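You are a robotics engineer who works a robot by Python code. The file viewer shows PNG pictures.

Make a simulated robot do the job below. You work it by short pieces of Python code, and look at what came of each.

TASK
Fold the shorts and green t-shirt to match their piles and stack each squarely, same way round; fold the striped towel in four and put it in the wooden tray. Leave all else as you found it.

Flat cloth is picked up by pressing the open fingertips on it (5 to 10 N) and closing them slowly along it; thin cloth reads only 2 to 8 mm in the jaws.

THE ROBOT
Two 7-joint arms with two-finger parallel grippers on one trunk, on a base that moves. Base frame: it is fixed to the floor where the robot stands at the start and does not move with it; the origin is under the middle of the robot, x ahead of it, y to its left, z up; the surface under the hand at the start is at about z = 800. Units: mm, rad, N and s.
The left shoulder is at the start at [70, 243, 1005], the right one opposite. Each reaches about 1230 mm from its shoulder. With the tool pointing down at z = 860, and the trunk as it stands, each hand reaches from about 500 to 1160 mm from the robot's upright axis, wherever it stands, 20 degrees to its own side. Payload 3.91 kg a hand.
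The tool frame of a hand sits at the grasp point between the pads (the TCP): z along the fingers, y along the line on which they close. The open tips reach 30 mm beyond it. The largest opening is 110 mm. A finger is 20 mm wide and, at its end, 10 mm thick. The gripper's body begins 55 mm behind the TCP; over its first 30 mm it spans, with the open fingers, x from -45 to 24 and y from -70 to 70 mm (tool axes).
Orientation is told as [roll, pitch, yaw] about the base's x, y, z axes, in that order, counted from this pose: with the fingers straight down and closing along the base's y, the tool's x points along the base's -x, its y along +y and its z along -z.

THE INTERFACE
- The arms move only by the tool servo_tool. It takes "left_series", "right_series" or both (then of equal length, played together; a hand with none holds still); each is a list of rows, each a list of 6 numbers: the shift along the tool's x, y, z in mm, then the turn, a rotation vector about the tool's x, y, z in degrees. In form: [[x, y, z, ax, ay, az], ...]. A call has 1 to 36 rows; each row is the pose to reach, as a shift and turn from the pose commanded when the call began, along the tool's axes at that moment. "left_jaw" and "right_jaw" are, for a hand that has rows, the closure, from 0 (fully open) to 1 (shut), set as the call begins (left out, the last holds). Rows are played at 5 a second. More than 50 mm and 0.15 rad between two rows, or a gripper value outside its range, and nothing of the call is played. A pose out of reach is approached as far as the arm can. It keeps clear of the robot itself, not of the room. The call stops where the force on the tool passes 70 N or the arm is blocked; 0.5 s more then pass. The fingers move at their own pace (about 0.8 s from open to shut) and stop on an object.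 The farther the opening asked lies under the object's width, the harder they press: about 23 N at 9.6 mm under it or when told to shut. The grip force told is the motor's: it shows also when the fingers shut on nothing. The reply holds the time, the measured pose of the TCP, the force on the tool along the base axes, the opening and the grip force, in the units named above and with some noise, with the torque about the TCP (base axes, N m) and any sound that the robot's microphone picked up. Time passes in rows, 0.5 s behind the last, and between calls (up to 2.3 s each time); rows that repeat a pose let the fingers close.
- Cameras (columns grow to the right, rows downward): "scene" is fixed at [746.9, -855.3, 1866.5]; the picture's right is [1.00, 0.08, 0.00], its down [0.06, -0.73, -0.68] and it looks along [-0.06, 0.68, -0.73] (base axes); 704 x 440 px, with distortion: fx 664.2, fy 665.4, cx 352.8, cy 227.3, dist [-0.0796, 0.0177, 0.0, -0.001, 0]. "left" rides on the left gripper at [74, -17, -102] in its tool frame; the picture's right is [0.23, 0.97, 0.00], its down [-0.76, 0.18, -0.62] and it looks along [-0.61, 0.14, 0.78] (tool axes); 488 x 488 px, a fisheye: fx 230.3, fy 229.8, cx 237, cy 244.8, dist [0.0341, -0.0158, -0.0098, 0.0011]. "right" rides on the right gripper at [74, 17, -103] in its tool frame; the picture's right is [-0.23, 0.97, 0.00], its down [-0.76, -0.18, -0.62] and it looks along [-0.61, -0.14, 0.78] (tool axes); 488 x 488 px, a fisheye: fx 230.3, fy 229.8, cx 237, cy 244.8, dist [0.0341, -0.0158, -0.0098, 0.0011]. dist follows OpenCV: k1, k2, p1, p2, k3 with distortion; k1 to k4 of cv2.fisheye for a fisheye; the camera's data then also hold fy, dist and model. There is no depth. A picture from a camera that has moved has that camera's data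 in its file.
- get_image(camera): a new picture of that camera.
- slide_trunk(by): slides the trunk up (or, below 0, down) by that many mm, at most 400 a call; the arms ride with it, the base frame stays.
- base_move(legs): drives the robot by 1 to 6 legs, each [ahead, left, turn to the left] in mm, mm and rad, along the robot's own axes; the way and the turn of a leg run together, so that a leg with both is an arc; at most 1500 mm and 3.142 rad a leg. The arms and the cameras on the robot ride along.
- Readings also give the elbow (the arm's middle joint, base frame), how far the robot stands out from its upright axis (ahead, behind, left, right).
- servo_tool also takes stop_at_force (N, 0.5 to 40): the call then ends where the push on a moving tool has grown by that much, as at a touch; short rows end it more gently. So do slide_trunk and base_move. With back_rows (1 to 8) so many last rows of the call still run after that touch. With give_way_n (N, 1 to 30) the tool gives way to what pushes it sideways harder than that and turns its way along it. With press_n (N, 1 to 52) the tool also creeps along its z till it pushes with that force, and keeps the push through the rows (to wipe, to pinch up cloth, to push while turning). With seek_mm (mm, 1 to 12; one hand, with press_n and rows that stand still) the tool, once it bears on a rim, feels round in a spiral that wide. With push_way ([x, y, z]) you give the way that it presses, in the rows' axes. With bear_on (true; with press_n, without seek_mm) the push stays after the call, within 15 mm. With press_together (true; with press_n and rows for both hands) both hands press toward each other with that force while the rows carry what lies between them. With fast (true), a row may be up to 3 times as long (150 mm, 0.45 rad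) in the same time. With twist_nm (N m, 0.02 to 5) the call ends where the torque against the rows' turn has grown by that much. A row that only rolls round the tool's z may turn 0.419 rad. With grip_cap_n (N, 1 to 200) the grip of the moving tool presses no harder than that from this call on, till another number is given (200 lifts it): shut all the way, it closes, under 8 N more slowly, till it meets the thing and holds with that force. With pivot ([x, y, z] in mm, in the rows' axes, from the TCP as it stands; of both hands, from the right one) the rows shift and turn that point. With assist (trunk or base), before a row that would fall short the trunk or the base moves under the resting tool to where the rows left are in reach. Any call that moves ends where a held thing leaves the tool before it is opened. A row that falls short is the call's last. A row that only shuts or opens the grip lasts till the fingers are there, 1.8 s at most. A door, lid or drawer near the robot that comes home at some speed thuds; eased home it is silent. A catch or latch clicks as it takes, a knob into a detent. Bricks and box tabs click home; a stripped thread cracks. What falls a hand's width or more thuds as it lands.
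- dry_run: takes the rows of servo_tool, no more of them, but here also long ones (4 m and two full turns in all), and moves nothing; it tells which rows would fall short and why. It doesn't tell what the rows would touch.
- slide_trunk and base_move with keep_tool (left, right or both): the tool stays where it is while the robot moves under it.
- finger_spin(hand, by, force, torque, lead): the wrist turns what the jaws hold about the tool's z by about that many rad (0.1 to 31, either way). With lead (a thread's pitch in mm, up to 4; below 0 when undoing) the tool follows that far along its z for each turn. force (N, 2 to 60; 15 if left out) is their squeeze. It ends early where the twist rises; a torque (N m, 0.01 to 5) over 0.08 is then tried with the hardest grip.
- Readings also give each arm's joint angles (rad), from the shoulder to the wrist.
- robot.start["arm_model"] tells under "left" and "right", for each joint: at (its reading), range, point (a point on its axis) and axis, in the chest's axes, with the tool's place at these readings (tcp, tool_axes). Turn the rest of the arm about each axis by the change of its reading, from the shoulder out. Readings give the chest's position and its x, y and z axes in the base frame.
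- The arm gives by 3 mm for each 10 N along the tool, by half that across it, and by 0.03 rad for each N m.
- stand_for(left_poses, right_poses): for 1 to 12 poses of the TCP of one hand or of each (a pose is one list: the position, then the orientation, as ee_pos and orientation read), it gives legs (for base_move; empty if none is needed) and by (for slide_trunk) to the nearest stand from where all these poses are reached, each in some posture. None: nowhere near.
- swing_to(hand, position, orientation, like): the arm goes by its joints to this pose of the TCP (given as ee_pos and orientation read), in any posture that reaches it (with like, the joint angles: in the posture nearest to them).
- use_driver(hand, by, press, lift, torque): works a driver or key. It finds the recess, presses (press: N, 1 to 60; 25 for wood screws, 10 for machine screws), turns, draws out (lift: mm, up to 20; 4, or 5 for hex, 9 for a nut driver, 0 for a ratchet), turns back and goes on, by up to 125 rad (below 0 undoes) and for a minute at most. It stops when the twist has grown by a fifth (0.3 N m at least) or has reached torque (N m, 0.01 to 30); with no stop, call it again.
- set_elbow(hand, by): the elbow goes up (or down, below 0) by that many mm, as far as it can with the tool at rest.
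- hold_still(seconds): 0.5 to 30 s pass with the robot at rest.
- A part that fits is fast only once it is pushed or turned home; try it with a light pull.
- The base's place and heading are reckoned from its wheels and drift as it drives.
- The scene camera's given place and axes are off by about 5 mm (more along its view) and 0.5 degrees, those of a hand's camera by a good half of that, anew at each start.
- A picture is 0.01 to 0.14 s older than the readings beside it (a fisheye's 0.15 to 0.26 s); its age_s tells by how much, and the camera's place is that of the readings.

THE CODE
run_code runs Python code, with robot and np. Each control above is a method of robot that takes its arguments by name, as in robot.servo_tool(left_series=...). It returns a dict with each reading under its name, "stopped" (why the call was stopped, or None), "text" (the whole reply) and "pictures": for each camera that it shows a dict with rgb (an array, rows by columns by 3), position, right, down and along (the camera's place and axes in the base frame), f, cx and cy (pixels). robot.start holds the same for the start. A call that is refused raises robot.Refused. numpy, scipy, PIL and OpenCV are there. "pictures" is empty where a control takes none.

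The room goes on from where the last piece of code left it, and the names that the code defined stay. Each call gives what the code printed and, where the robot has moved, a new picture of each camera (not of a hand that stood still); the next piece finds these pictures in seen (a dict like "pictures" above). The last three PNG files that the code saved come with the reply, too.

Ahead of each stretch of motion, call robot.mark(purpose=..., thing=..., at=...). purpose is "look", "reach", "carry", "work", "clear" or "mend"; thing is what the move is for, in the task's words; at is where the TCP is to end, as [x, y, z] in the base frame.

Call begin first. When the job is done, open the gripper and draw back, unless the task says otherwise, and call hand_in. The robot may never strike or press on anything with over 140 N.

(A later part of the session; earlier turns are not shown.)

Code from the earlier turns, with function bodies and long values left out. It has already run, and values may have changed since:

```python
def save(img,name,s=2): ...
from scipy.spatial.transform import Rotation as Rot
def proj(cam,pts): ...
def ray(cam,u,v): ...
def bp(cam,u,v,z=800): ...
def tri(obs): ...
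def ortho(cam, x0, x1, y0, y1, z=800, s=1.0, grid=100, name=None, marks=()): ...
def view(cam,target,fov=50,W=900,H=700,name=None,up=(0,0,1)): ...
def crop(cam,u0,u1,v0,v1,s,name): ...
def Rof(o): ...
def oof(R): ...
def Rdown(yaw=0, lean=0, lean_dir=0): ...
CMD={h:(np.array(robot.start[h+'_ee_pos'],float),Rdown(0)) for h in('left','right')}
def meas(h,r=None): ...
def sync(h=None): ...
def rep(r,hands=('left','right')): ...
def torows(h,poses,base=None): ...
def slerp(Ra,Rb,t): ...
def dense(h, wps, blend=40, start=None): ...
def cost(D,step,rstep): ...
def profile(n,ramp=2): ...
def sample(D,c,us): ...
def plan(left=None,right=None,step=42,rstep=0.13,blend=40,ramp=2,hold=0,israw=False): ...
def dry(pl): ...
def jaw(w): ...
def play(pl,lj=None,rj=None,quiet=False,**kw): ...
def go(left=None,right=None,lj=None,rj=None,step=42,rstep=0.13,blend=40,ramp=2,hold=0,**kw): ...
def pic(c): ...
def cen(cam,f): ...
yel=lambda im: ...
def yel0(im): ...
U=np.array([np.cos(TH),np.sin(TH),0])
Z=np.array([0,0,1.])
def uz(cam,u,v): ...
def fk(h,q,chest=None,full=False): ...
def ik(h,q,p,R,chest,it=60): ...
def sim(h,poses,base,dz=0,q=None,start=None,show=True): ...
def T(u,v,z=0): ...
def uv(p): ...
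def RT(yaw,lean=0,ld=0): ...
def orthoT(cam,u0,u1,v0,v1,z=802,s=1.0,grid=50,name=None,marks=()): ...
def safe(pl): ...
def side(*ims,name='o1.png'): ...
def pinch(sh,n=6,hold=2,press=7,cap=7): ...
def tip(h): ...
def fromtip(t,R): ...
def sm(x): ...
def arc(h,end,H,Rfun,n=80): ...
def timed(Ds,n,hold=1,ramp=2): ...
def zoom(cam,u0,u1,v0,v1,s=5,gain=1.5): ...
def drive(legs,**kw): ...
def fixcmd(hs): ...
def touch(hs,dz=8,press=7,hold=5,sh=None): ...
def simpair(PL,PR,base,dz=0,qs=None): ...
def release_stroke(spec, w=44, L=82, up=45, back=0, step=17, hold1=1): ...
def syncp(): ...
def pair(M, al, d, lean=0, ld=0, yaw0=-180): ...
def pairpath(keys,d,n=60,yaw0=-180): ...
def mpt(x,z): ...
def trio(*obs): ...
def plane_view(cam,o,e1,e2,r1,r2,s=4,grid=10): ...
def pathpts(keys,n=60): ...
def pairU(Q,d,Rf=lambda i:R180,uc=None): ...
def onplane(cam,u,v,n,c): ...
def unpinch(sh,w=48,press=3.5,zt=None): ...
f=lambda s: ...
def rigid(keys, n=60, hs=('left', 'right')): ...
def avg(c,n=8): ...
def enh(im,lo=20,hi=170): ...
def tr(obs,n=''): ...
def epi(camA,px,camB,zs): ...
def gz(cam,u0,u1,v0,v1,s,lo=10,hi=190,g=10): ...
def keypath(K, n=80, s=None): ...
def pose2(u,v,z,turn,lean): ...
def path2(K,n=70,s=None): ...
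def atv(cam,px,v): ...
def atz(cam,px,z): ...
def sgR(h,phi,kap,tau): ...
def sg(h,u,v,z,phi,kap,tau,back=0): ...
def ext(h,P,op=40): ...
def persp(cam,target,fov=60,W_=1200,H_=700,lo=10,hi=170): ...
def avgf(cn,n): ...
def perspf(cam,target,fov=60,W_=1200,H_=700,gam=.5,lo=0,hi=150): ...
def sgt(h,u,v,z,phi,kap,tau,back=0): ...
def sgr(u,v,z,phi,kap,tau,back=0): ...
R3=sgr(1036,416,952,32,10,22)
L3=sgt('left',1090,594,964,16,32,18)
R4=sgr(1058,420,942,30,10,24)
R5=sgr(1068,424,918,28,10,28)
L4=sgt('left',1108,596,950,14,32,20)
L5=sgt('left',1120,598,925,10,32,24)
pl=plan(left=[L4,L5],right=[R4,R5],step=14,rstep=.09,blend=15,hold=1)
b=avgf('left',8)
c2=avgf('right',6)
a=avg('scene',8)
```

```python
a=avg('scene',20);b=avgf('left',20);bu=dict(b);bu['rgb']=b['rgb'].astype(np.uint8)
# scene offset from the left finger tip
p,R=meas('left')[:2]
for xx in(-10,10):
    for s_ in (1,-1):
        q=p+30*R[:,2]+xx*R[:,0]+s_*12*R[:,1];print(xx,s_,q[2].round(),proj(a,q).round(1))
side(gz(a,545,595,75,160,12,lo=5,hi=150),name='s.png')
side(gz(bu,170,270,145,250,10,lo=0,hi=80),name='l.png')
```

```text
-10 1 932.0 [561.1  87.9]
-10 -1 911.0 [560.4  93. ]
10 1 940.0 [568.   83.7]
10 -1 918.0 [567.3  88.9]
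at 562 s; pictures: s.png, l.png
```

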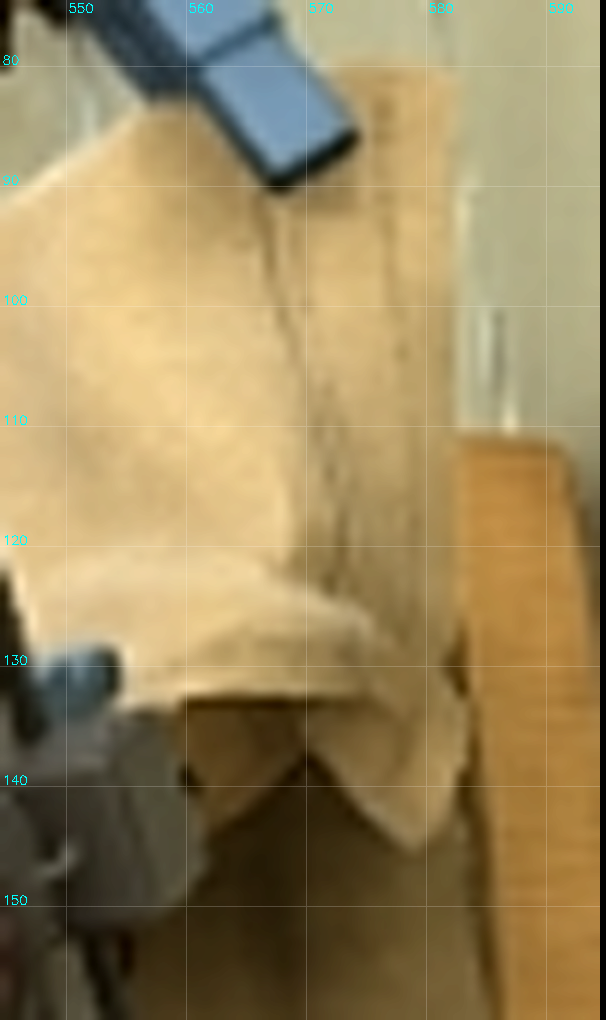

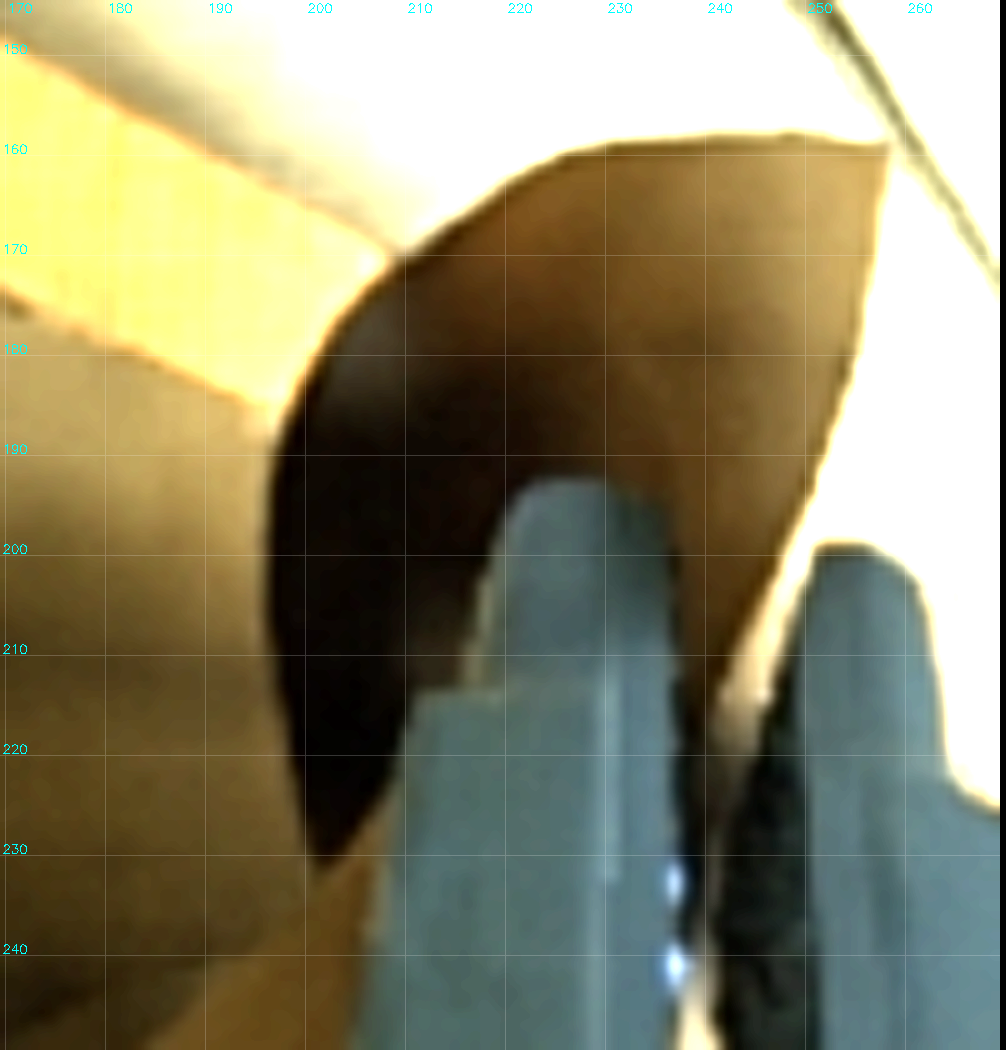

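```python
off=np.array([6.3,1.7])
edgeL=[(225,160),(210,170),(202,178),(197,189),(196,200),(197,210),(199,220),(201,231)]
EL=np.array([np.interp(np.linspace(0,7,71),range(8),np.array(edgeL)[:,k]) for k in(0,1)]).T
for sp in[(570,137),(566,141),(562,144.5),(579,145)]:
    best=min(((sum(tri([(a,*(np.array(sp)-off)),(b,*e)])[1]),tuple(e)) for e in EL))
    p,_=tri([(a,*(np.array(sp)-off)),(b,*best[1])]);print(sp,np.round(best[1]),round(best[0],1),uv(p).round(),p[2].round(),proj(c2,p).round())
tr([(a,579-6.3,145-1.7),(c2,198,226)],'A corner')
```

```text
(570, 137) [197. 210.] 0.1 [1128.  508.] 850.0 [205. 166.]
(566, 141) [199. 220.] 0.5 [1118.  496.] 847.0 [197. 164.]
(562, 144.5) [200. 228.] 0.3 [1109.  485.] 844.0 [189. 161.]
(579, 145) [197. 193.] 0.4 [1151.  493.] 841.0 [189. 184.]
A corner [1136.  438.] 885.0 [0.5 0.5]
at 562 s; pictures: none, as the robot has not moved
```

```python
KR=[(1067,424,906,26,10,29),(1046,430,899,22,10,31),(1022,437,884,14,10,35),(1002,442,866,6,10,38)]
KL=[(1119,598,913,9,32,26),(1102,602,903,7,31,30),(1084,607,888,3,29,35),(1068,611,872,0,27,40)]
WR=[sgr(*k) for k in KR];WL=[sgt('left',*k) for k in KL]
for h,Wp in(('right',WR),('left',WL)):print(ext(h,Wp[-1],6))
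pl=plan(left=WL,right=WR,step=11,rstep=.08,blend=10,hold=1);safe(pl)
robot.mark(purpose='mend',thing='shorts',at=[float(x) for x in WR[-1][0]])
r=play(pl)
b=avgf('left',8);c2=avgf('right',6);a=avg('scene',8)
side(perspf(b,T(1080,520,860),70,gam=.6,lo=1,hi=130),name='l.png');side(gz(a,445,600,75,215,7,lo=10,hi=170),name='s.png')
```

```text
{'body': ([946, 304, 856], [1031, 422, 998]), 'tips': ([991, 433, 854], [1013, 451, 878]), 'cam': ([898, 360, 941], [898, 360, 941]), 'wrist': ([948, 264, 1001], [948, 264, 1001])}
{'body': ([976, 608, 854], [1051, 743, 998]), 'tips': ([1059, 599, 859], [1077, 623, 885]), 'cam': ([1074, 738, 956], [1074, 738, 956]), 'wrist': ([964, 768, 1004], [964, 768, 1004])}
t=564.7 stop=None
  left p=[1088.9  569.6  888.9] o=[  53.5   17.1 -161.9] F=[ 0.6 -0.1  0.2] w=5.5 g=23.3 err=[-0.1 -0.1 -0.3]
  right p=[1016.9  360.2  884.5] o=[ 53.  -12.3 -11.4] F=[0.8 0.7 0.9] w=4.6 g=23.2 err=[-0.5 -0.6  1. ]
  > left joints allow a turn about the tool's z of: [0.524, -6.109]
  > right joints allow a turn about the tool's z of: [3.665, -2.618]
at 565 s; pictures: scene, right, left, l.png, s.png
```

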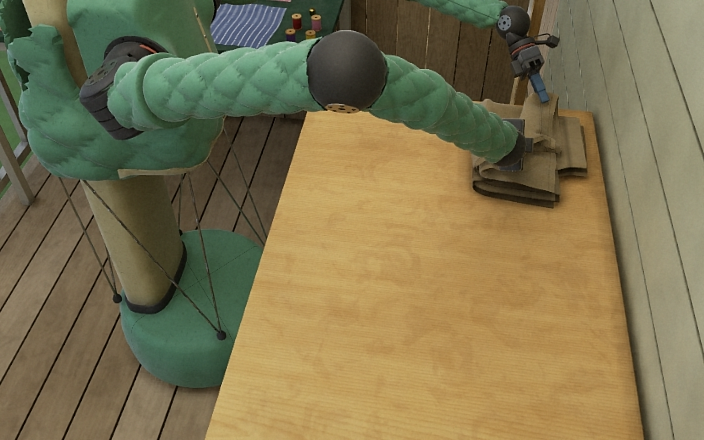

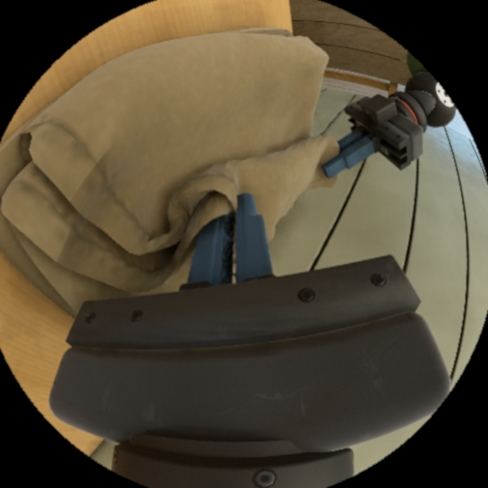

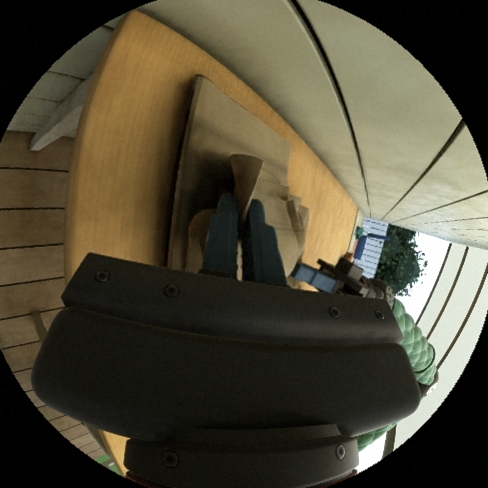

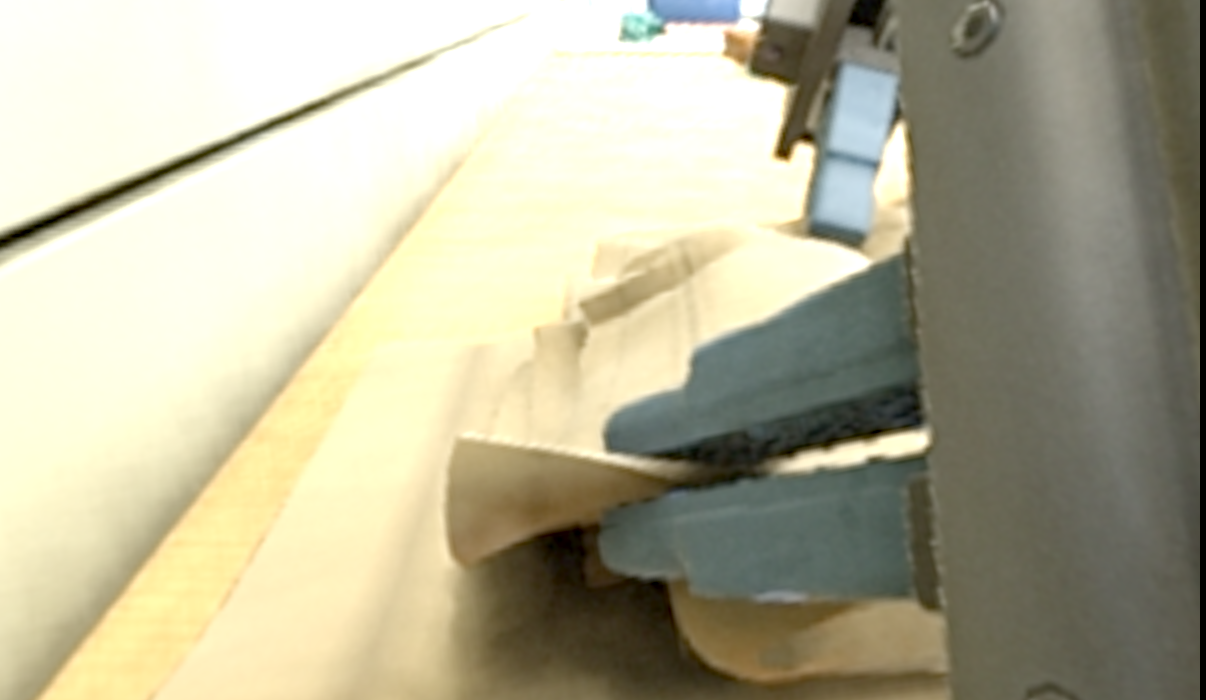

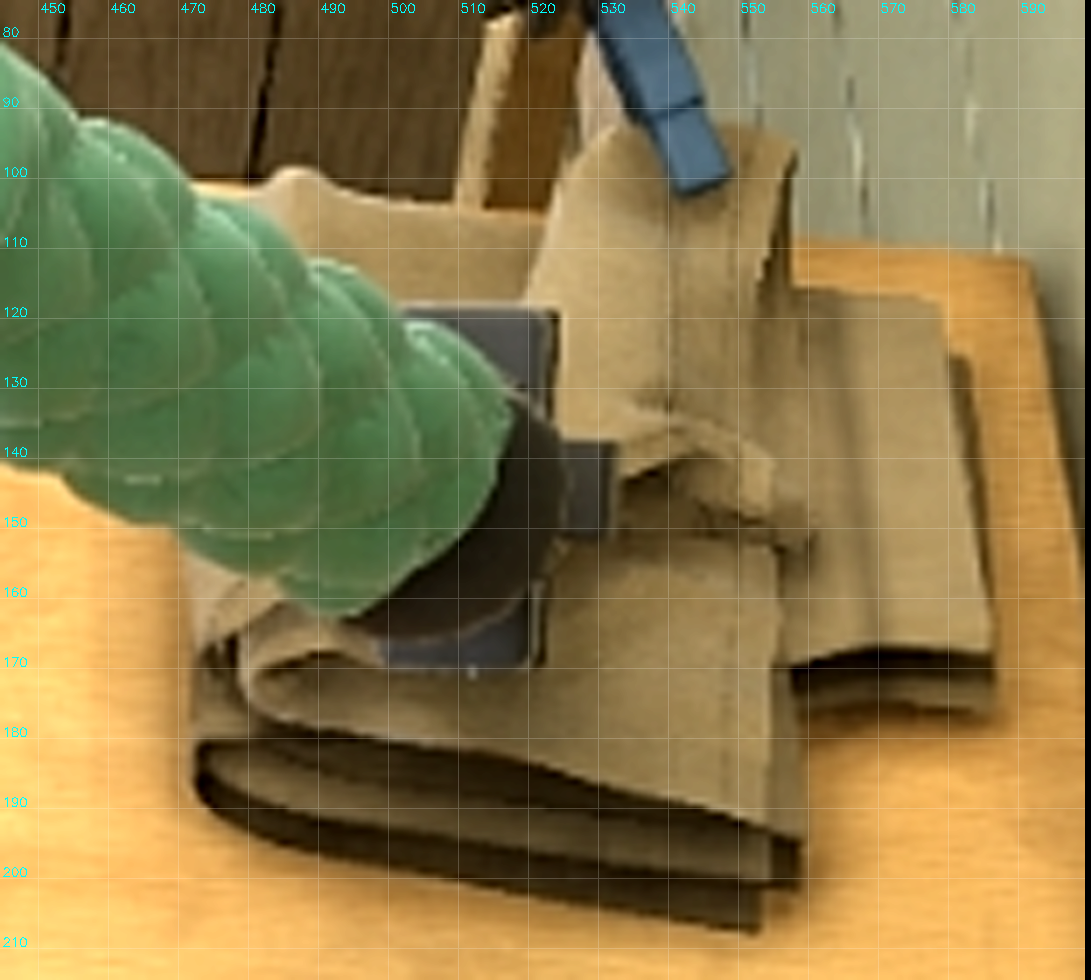

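```python
KR=[(1032,434,866,6,10,38),(1060,426,864,6,10,38)]
KL=[(1100,607,868,0,27,40),(1130,603,863,0,27,42)]
WR=[sgr(*k) for k in KR];WL=[sgt('left',*k) for k in KL]
pl=plan(left=WL,right=WR,step=11,rstep=.08,blend=10,hold=1);safe(pl)
robot.mark(purpose='carry',thing='shorts',at=[float(x) for x in WR[-1][0]])
r=play(pl)
b=avgf('left',8);c2=avgf('right',6);a=avg('scene',8)
side(perspf(b,T(1110,520,850),70,gam=.8,lo=5,hi=170),name='l.png');side(gz(a,445,600,75,215,7,lo=10,hi=170),name='s.png')
```

```text
t=567.1 stop=None
  left p=[1150.3  556.8  880.3] o=[  51.5   17.9 -162.6] F=[ 0.2 -0.4 -0.3] w=5.5 g=23.3 err=[-0.1 -0.8 -0.6]
  right p=[1074.3  341.5  882.1] o=[ 53.  -12.3 -11.3] F=[0.4 0.7 0.1] w=4.5 g=23.1 err=[-0.1  0.1  0.6]
  > left joints allow a turn about the tool's z of: [0.349, -6.109]
  > right joints allow a turn about the tool's z of: [3.491, -2.618]
at 567 s; pictures: scene, right, left, l.png, s.png
```

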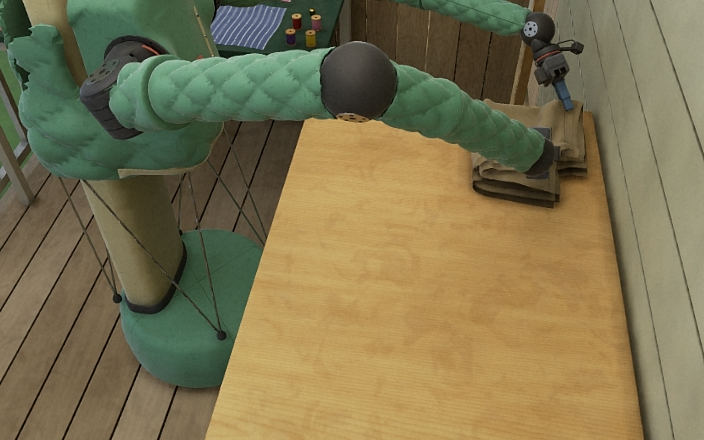

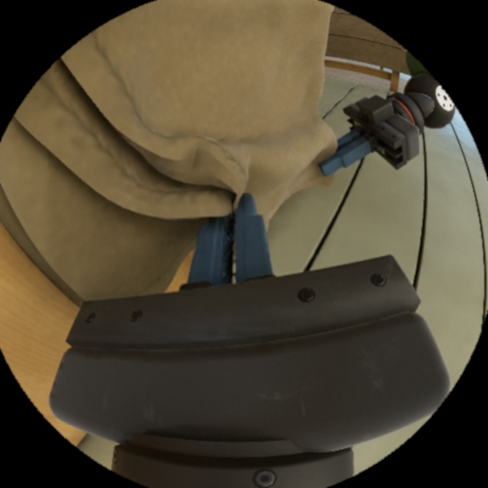

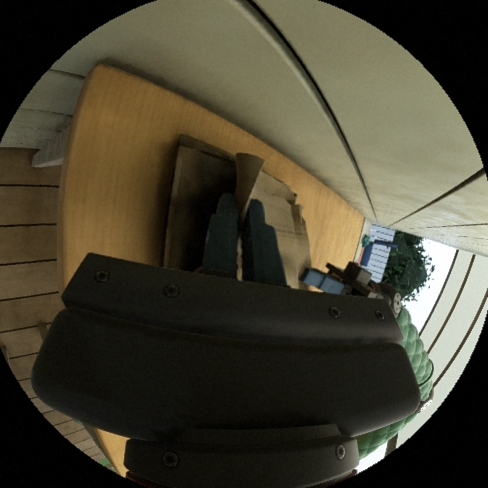

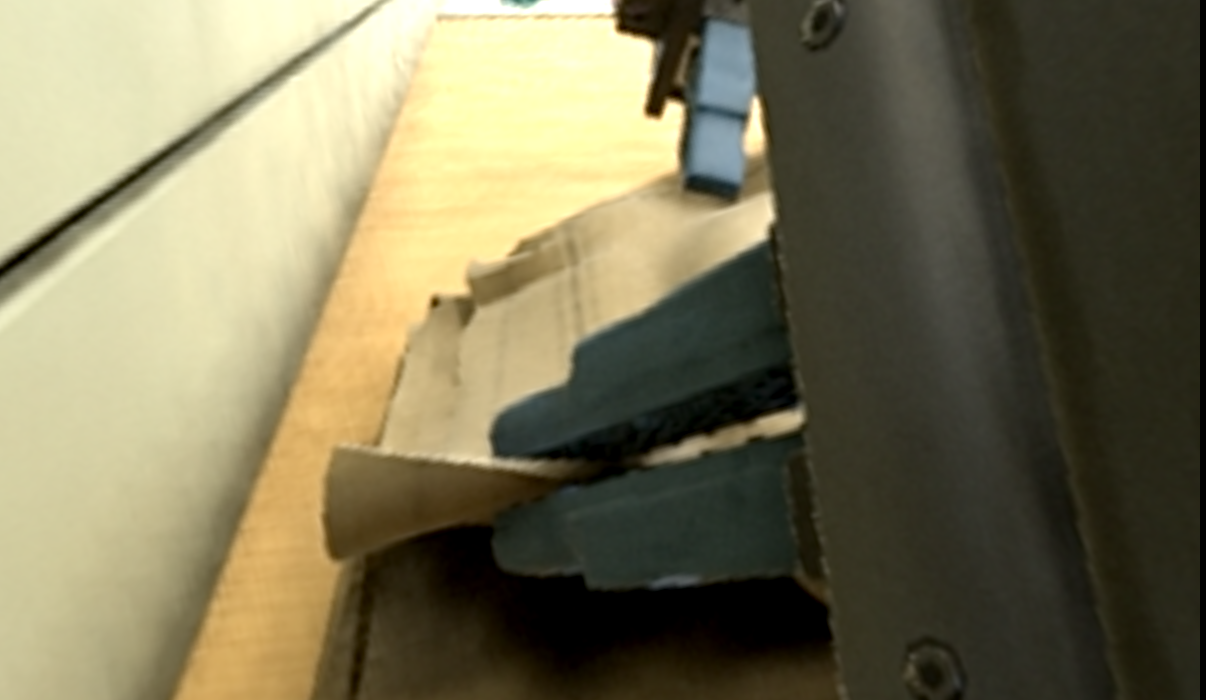

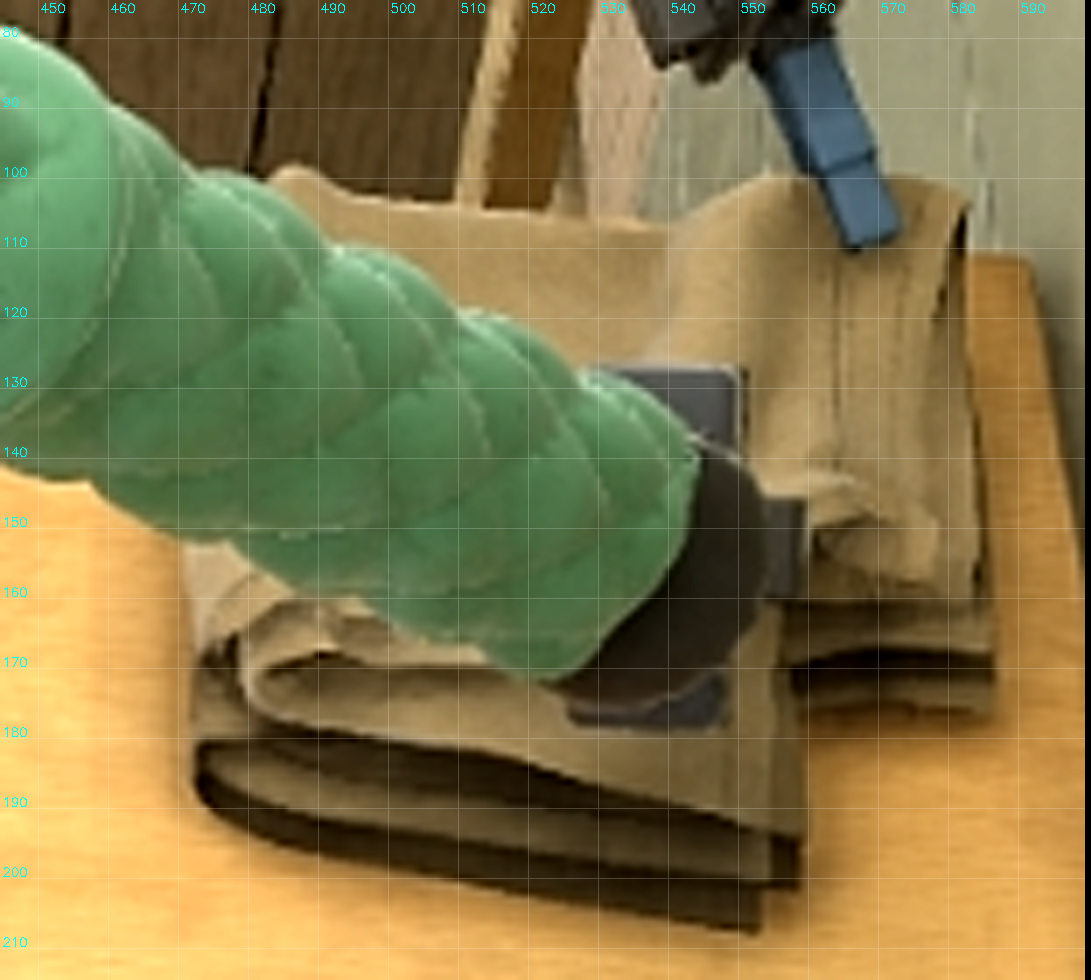

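```python
robot.mark(purpose='clear',thing='shorts',at=[float(x) for x in sgr(960,270,980,0,10,50)[0]])
r=play({'right':[sgr(1063,425,864,6,10,38)]+[sgr(1065,424,864,6,10,38)]*3,'left':[sgt('left',1131,603,862,0,27,42)]*4},lj=24,rj=24)
WR=[sgr(1063,396,868,6,10,38),sgr(1040,350,920,4,10,42),sgr(960,270,980,0,10,50)]
WL=[sgt('left',1124,640,866,0,27,42),sgt('left',1095,672,905,-5,27,42),sgt('left',1020,690,960,-12,27,42)]
pl=plan(left=WL,right=WR,step=26,rstep=.1,blend=15,ramp=4,hold=1);safe(pl)
r=play(pl)
b=avgf('left',8);c2=avgf('right',8);a=avg('scene',10)
side(perspf(b,T(1030,540,840),75,gam=.8,lo=5,hi=170),name='l.png');side(gz(a,445,600,85,215,7,lo=10,hi=170),name='s.png')
side(perspf(c2,T(1030,460,840),75,gam=.8,lo=5,hi=170),name='r.png')
```

```text
t=568.0 stop=None
  right p=[1078.6  338.8  881.7] o=[ 53.4 -12.1 -11.4] F=[0.  0.2 0.1] w=23.5 g=0.0 err=[-0.6 -0.4  0.2]
  left p=[1151.3  557.   879.3] o=[  51.5   17.8 -162.5] F=[ 0.3 -0.1 -0.5] w=23.5 g=0.0 err=[-0.1 -0.5 -0.6]
  > left joints allow a turn about the tool's z of: [0.349, -6.109]
  > right joints allow a turn about the tool's z of: [3.491, -2.618]
Traceback (most recent call last):
  File "code191", line 5, in <module>
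    pl=plan(left=WL,right=WR,step=26,rstep=.1,blend=15,ramp=4,hold=1);safe(pl)
                                                                      ~~~~^^^^
  File "code11", line 10, in safe
    if not ok: raise RuntimeError(r['text'])
               ^^^^^^^^^^^^^^^^^^^^^^^^^^^^^
RuntimeError: right hand would fall short: row 7, 8, 9, 10, 11, 12, 13, 14 (row 7: joint 3, 5 at its end (1 is at the shoulder); short by 19.0 mm and 0.052 rad; another posture of the arm reaches the last pose; with assist the robot looks for a place from which the rows are in reach)
at 568 s; pictures: scene, right, left
```

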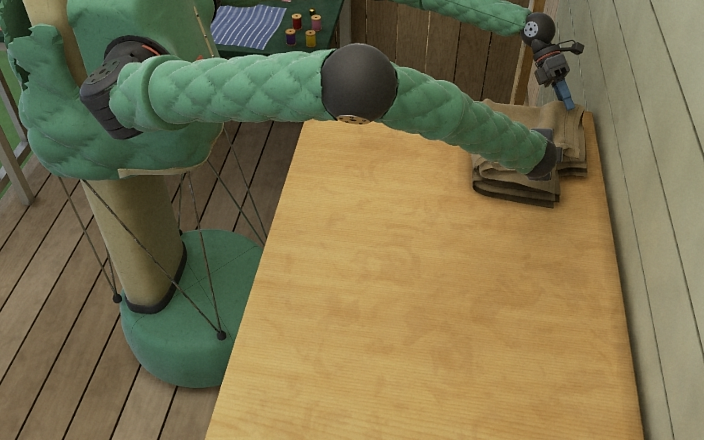

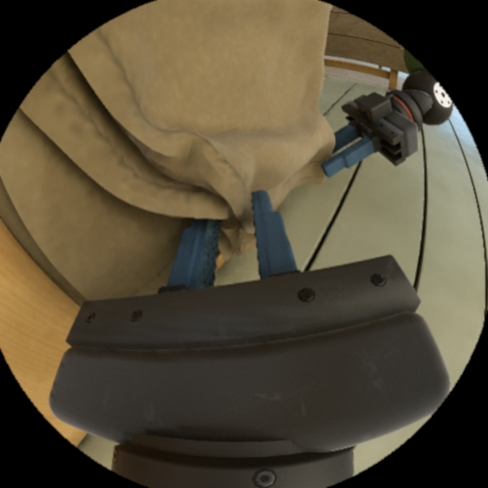

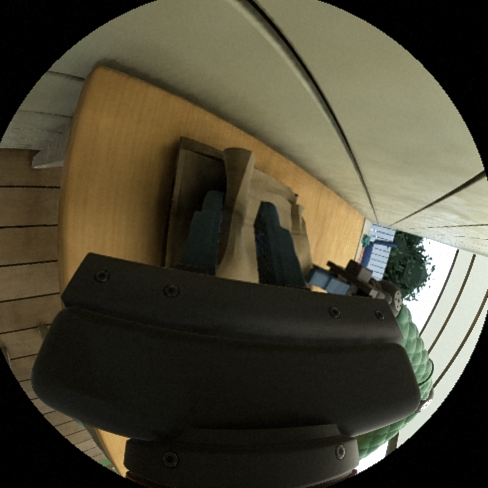

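```python
for end in[(1000,250,960,10,10,26),(990,250,960,14,5,22),(1020,270,950,14,0,22),(1040,300,940,16,10,24)]:
    WR=[sgr(1063,396,868,6,10,38),sgr(1052,350,905,8,10,33),sgr(*end)]
    pl=plan(left=WL,right=WR,step=26,rstep=.1,blend=15,ramp=4,hold=1)
    try: safe(pl);print('ok',end);break
    except Exception as e: print(end,str(e)[:200]);pl=None
if pl:
    robot.mark(purpose='clear',thing='shorts',at=[float(x) for x in WR[-1][0]])
    r=play(pl)
    b=avgf('left',8);c2=avgf('right',8);a=avg('scene',10)
    side(perspf(b,T(1030,540,840),75,gam=.8,lo=5,hi=170),name='l.png');side(gz(a,445,600,85,215,7,lo=10,hi=170),name='s.png')
    side(perspf(c2,T(1030,460,840),75,gam=.8,lo=5,hi=170),name='r.png')
```

```text
ok (1000, 250, 960, 10, 10, 26)
t=571.8 stop=None
  left p=[1049.6  649.6  979.9] o=[  47.1    6.6 -163.2] F=[ 0.6 -0.2  0.2] w=23.5 g=0.0 err=[ 0.  -0.9 -0.4]
  right p=[1002.9  164.9  972.2] o=[ 66.  -14.2 -12.7] F=[0.7 0.5 0.2] w=23.5 g=0.1 err=[-0.9 -1.   0.4]
  > left joints allow a turn about the tool's z of: [0.524, -5.934]
  > right joints allow a turn about the tool's z of: [3.665, -2.443]
at 572 s; pictures: scene, right, left, l.png, s.png, r.png
```

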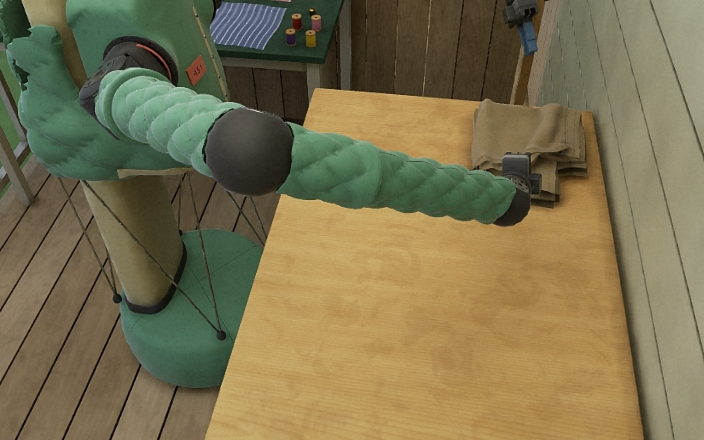

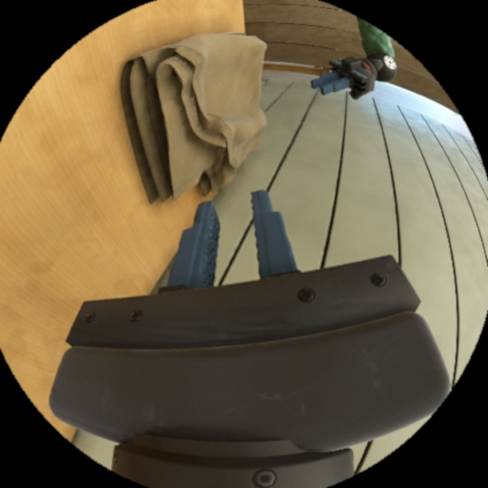

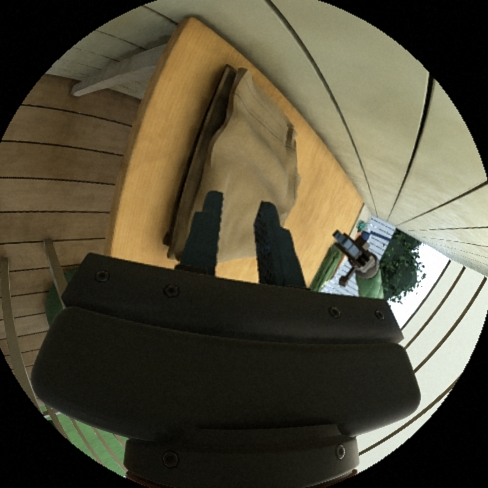

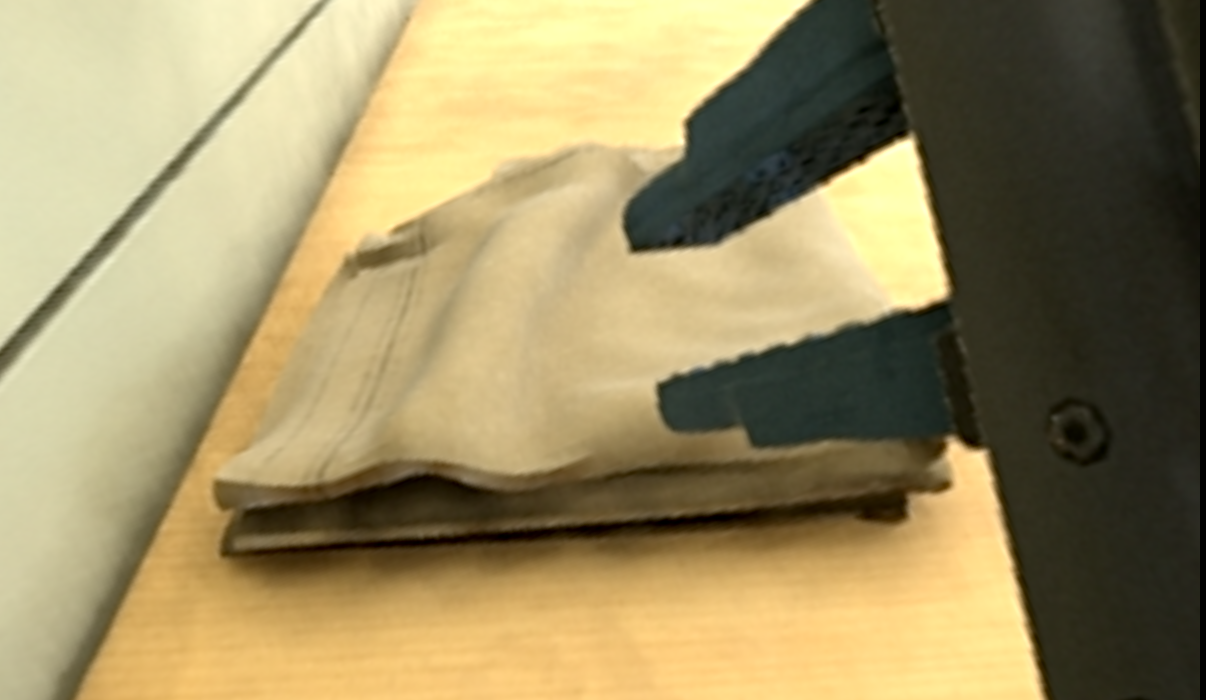

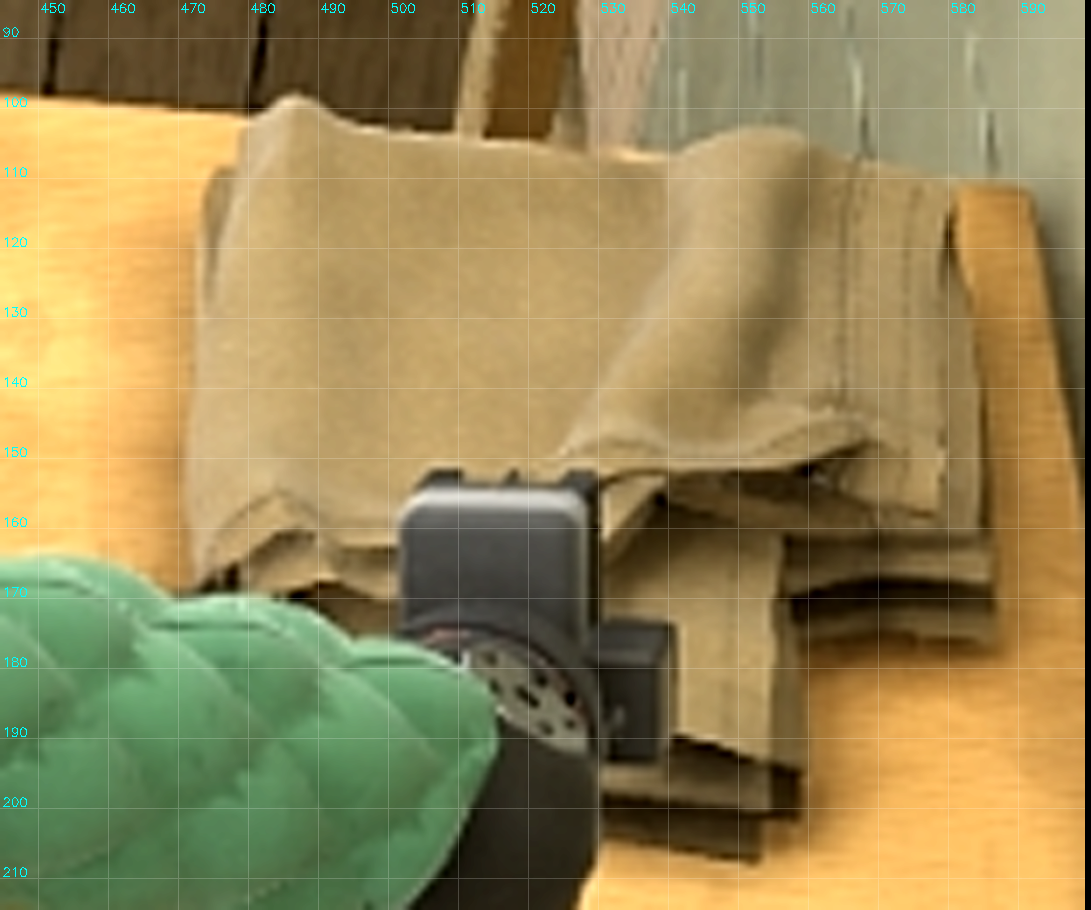

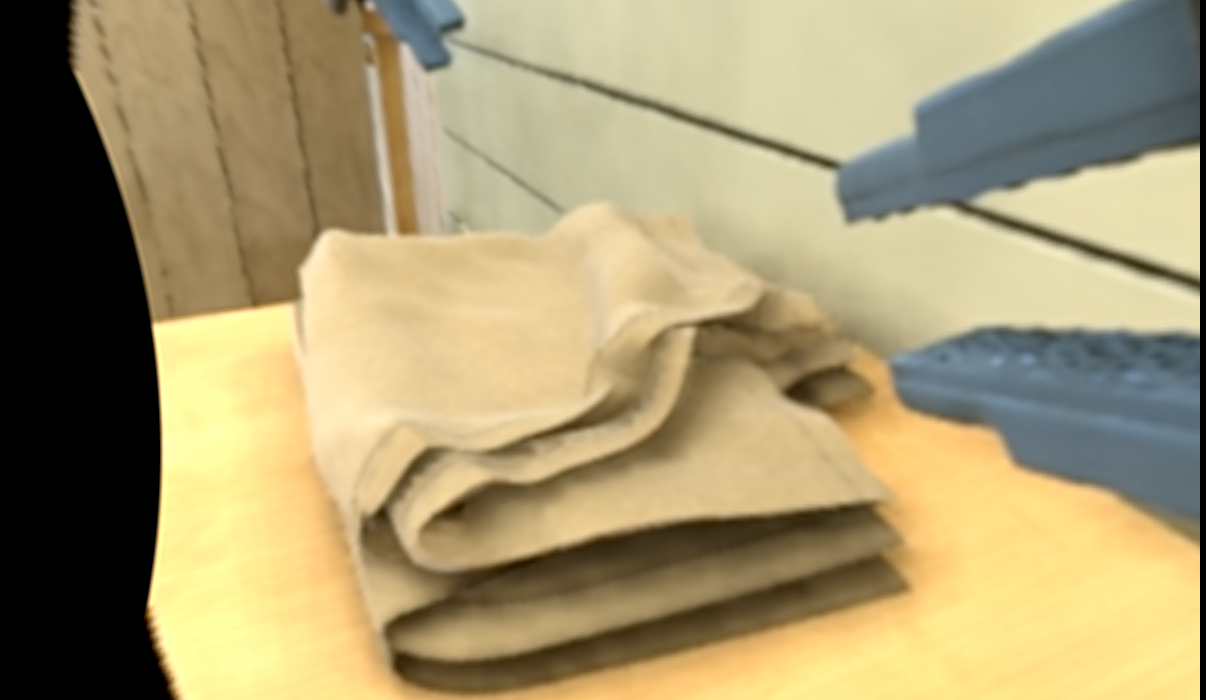

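```python
c2=avgf('right',24);b=avgf('left',16)
for n,cc in(('b',b),('c',c2)): print(n,uv(cc['position']).round(),cc['position'][2].round())
side(perspf(c2,T(990,360,828),46,gam=.6,lo=5,hi=150),name='r.png')
bu=dict(b);bu['rgb']=b['rgb'].astype(np.uint8);cu=dict(c2);cu['rgb']=c2['rgb'].astype(np.uint8)
side(enh(plane_view(bu,T(0,622,0),U,Z,(880,1200),(790,900),s=4,grid=10),5,150),name='l.png')
side(enh(plane_view(cu,T(0,415,0),U,Z,(880,1200),(790,910),s=4,grid=10),5,170),name='r2.png')
```

```text
b [1043.  813.] 1044.0
c [893. 151.] 1010.0
at 572 s; pictures: r.png, l.png, r2.png
```

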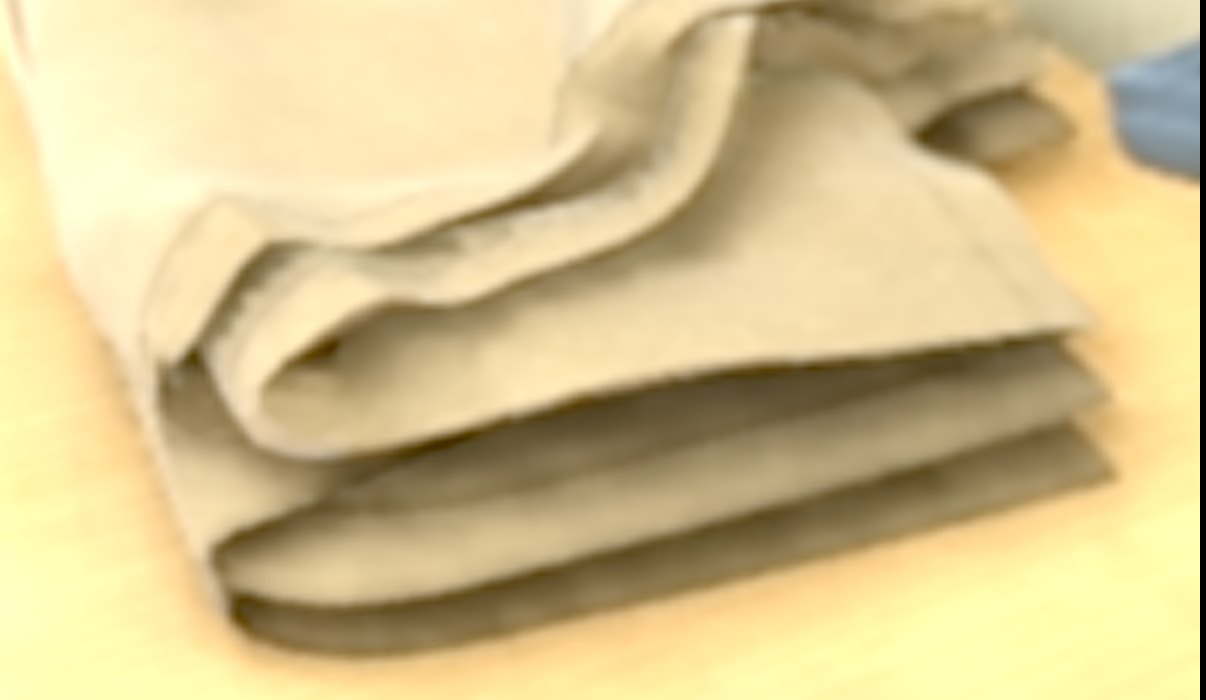

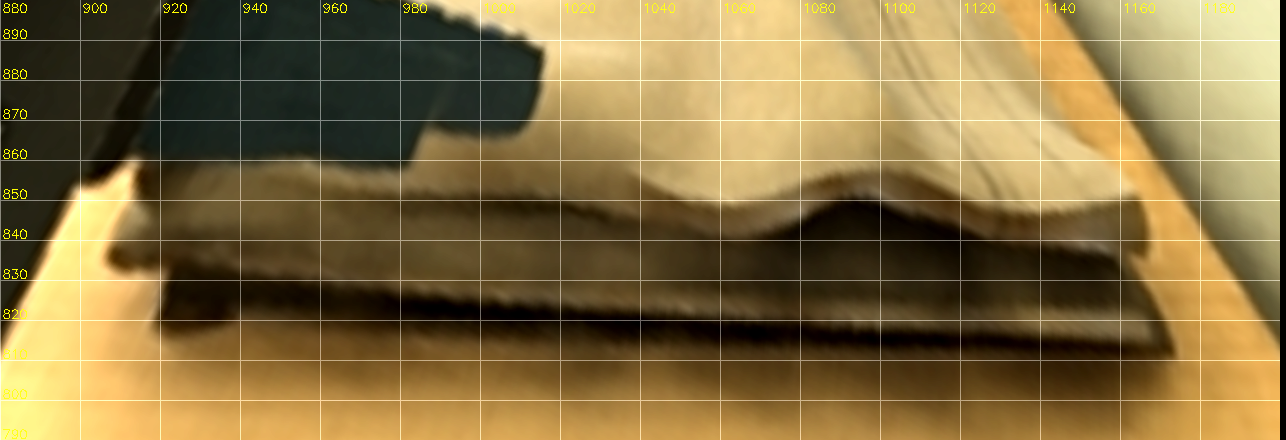

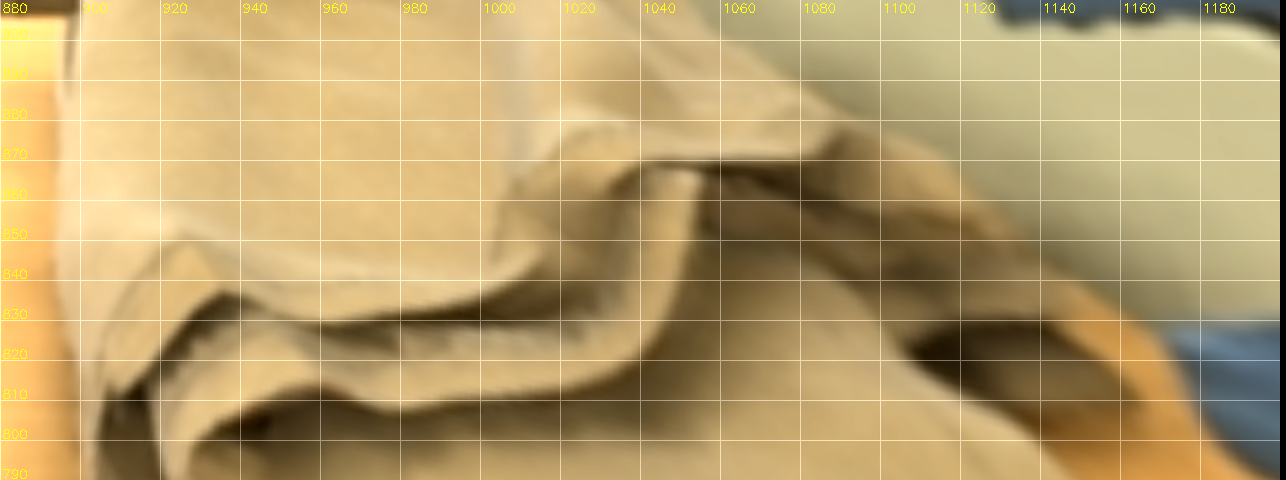

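```python
Ry=Rot.from_euler('z',-15,degrees=True).as_matrix()
Rp=Ry@sgR('left',0,24,88)
def lp(u,v,z): return (T(u,v,z)-30*Rp[:,2],Rp)
print(ext('left',lp(1074,515,850),110),np.degrees(Rot.from_matrix(CMD['left'][1].T@Rp).as_rotvec()).round())
WL=[(T(1035,600,965),slerp(CMD['left'][1],Rp,.6)),lp(1068,517,905),lp(1072,515,880)]
for end in[(800,110,1000,14,22,26),(820,120,1000,20,20,20),(850,130,990,16,15,20)]:
    WR=[sgr(*end)]
    pl=plan(left=WL,right=WR,step=30,rstep=.11,blend=30,ramp=3,hold=0)
    try: safe(pl);print('ok',end);break
    except Exception as e: print(end,str(e)[:200]);pl=None
if pl:
    robot.mark(purpose='work',thing='shorts',at=[float(x) for x in lp(1074,515,852)[0]])
    r=play(pl,lj=110,rj=60)
    r=play({'left':[lp(1073+i*.6,515,z) for i,z in enumerate((875,870,865,861,857,854,851,848,845))]},stop_at_force=4)
    print(uv(tip('left')),tip('left')[2])
    a=avg('scene',10);side(gz(a,445,600,85,215,7,lo=10,hi=170),name='s.png')
```

```text
{'body': ([972, 454, 907], [1081, 608, 967]), 'tips': ([1048, 450, 844], [1100, 580, 856]), 'cam': ([1093, 533, 1000], [1093, 533, 1000]), 'wrist': ([986, 546, 1060], [986, 546, 1060])} [34.  2. 38.]
(800, 110, 1000, 14, 22, 26) right hand would fall short: row 7, 8, 9, 10, 11, 12 (row 7: joint 3, 5 at its end (1 is at the shoulder); short by 8.0 mm and 0.0 rad; another posture of the arm reaches the last pose; with assist th
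(820, 120, 1000, 20, 20, 20) right hand would fall short: row 11, 12 (row 11: joint 3, 5 at its end (1 is at the shoulder); short by 8.0 mm and 0.0 rad; another posture of the arm reaches the last pose; with assist the robot look
(850, 130, 990, 16, 15, 20) right hand would fall short: row 11, 12 (row 11: joint 3, 5 at its end (1 is at the shoulder); short by 8.0 mm and 0.0 rad; another posture of the arm reaches the last pose; with assist the robot look
at 572 s; pictures: scene
```

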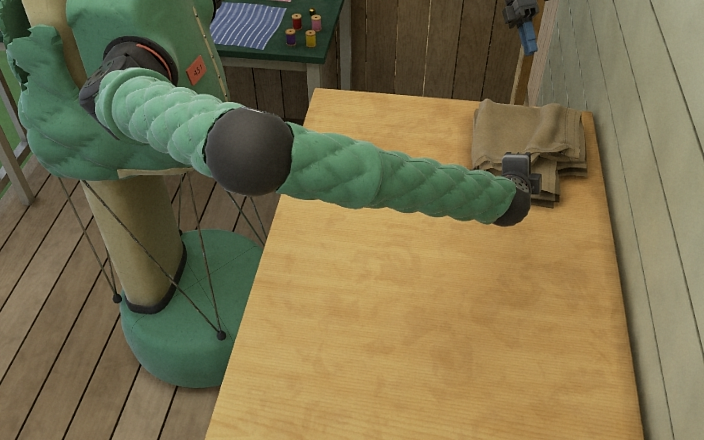

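```python
pl=None
for end in[(820,130,1010,20,10,8),(850,130,1010,20,0,5),(880,140,1000,20,0,8),(900,150,1000,20,0,10)]:
    WR=[sgr(*end)]
    pl=plan(left=WL,right=WR,step=30,rstep=.11,blend=30,ramp=3,hold=0)
    try: safe(pl);print('ok',end,ext('right',WR[0],60));break
    except Exception as e: print(end,str(e)[:200]);pl=None
if pl:
    robot.mark(purpose='work',thing='shorts',at=[float(x) for x in lp(1074,515,852)[0]])
    r=play(pl,lj=110,rj=60)
    r=play({'left':[lp(1073+i*.6,515,z) for i,z in enumerate((875,870,865,861,857,854,851,848,845))]},stop_at_force=4)
    print(uv(tip('left')),tip('left')[2])
    a=avg('scene',10);side(gz(a,445,600,85,215,7,lo=10,hi=170),name='s.png')
```

```text
ok (820, 130, 1010, 20, 10, 8) {'body': ([750, 0, 942], [867, 61, 1099]), 'tips': ([797, 123, 969], [843, 137, 1051]), 'cam': ([719, 16, 1008], [719, 16, 1008]), 'wrist': ([772, -94, 1026], [772, -94, 1026])}
t=575.4 stop=None
  left p=[1088.6  457.   907.2] o=[  2.3  24.  162.7] F=[0.1 0.1 0. ] w=109.8 g=0.1 err=[ 0.  -0.2 -0.2]
  right p=[ 817.8   53.3 1011.9] o=[ 85.8 -21.1 -13.9] F=[0.9 1.8 0.2] w=59.5 g=0.1 err=[-0.3 -0.4 -0.2]
  > left joints allow a turn about the tool's z of: [0.524, -6.283]
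  > right joints allow a turn about the tool's z of: [3.84, -2.094]
t=578.0 stop=stopped in row 9 (left hand): the force on the tool changed by as much as was asked; the commanded pose now lies on the row's line, as far along as the tool got
  left p=[1094.   456.5  874.9] o=[  2.3  24.  162.7] F=[0.1 0.1 2.7] w=109.5 g=0.0 err=[-0.4 -0.3  2.5]
  > left joints allow a turn about the tool's z of: [0.524, -6.283]
  > stopped in row 9 (left hand): the force on the tool changed by as much as was asked; the commanded pose now lies on the row's line, as far along as the tool got
[1077.4525655   514.60767754] 847.5170336622383
at 578 s; pictures: scene, right, left, s.png
```

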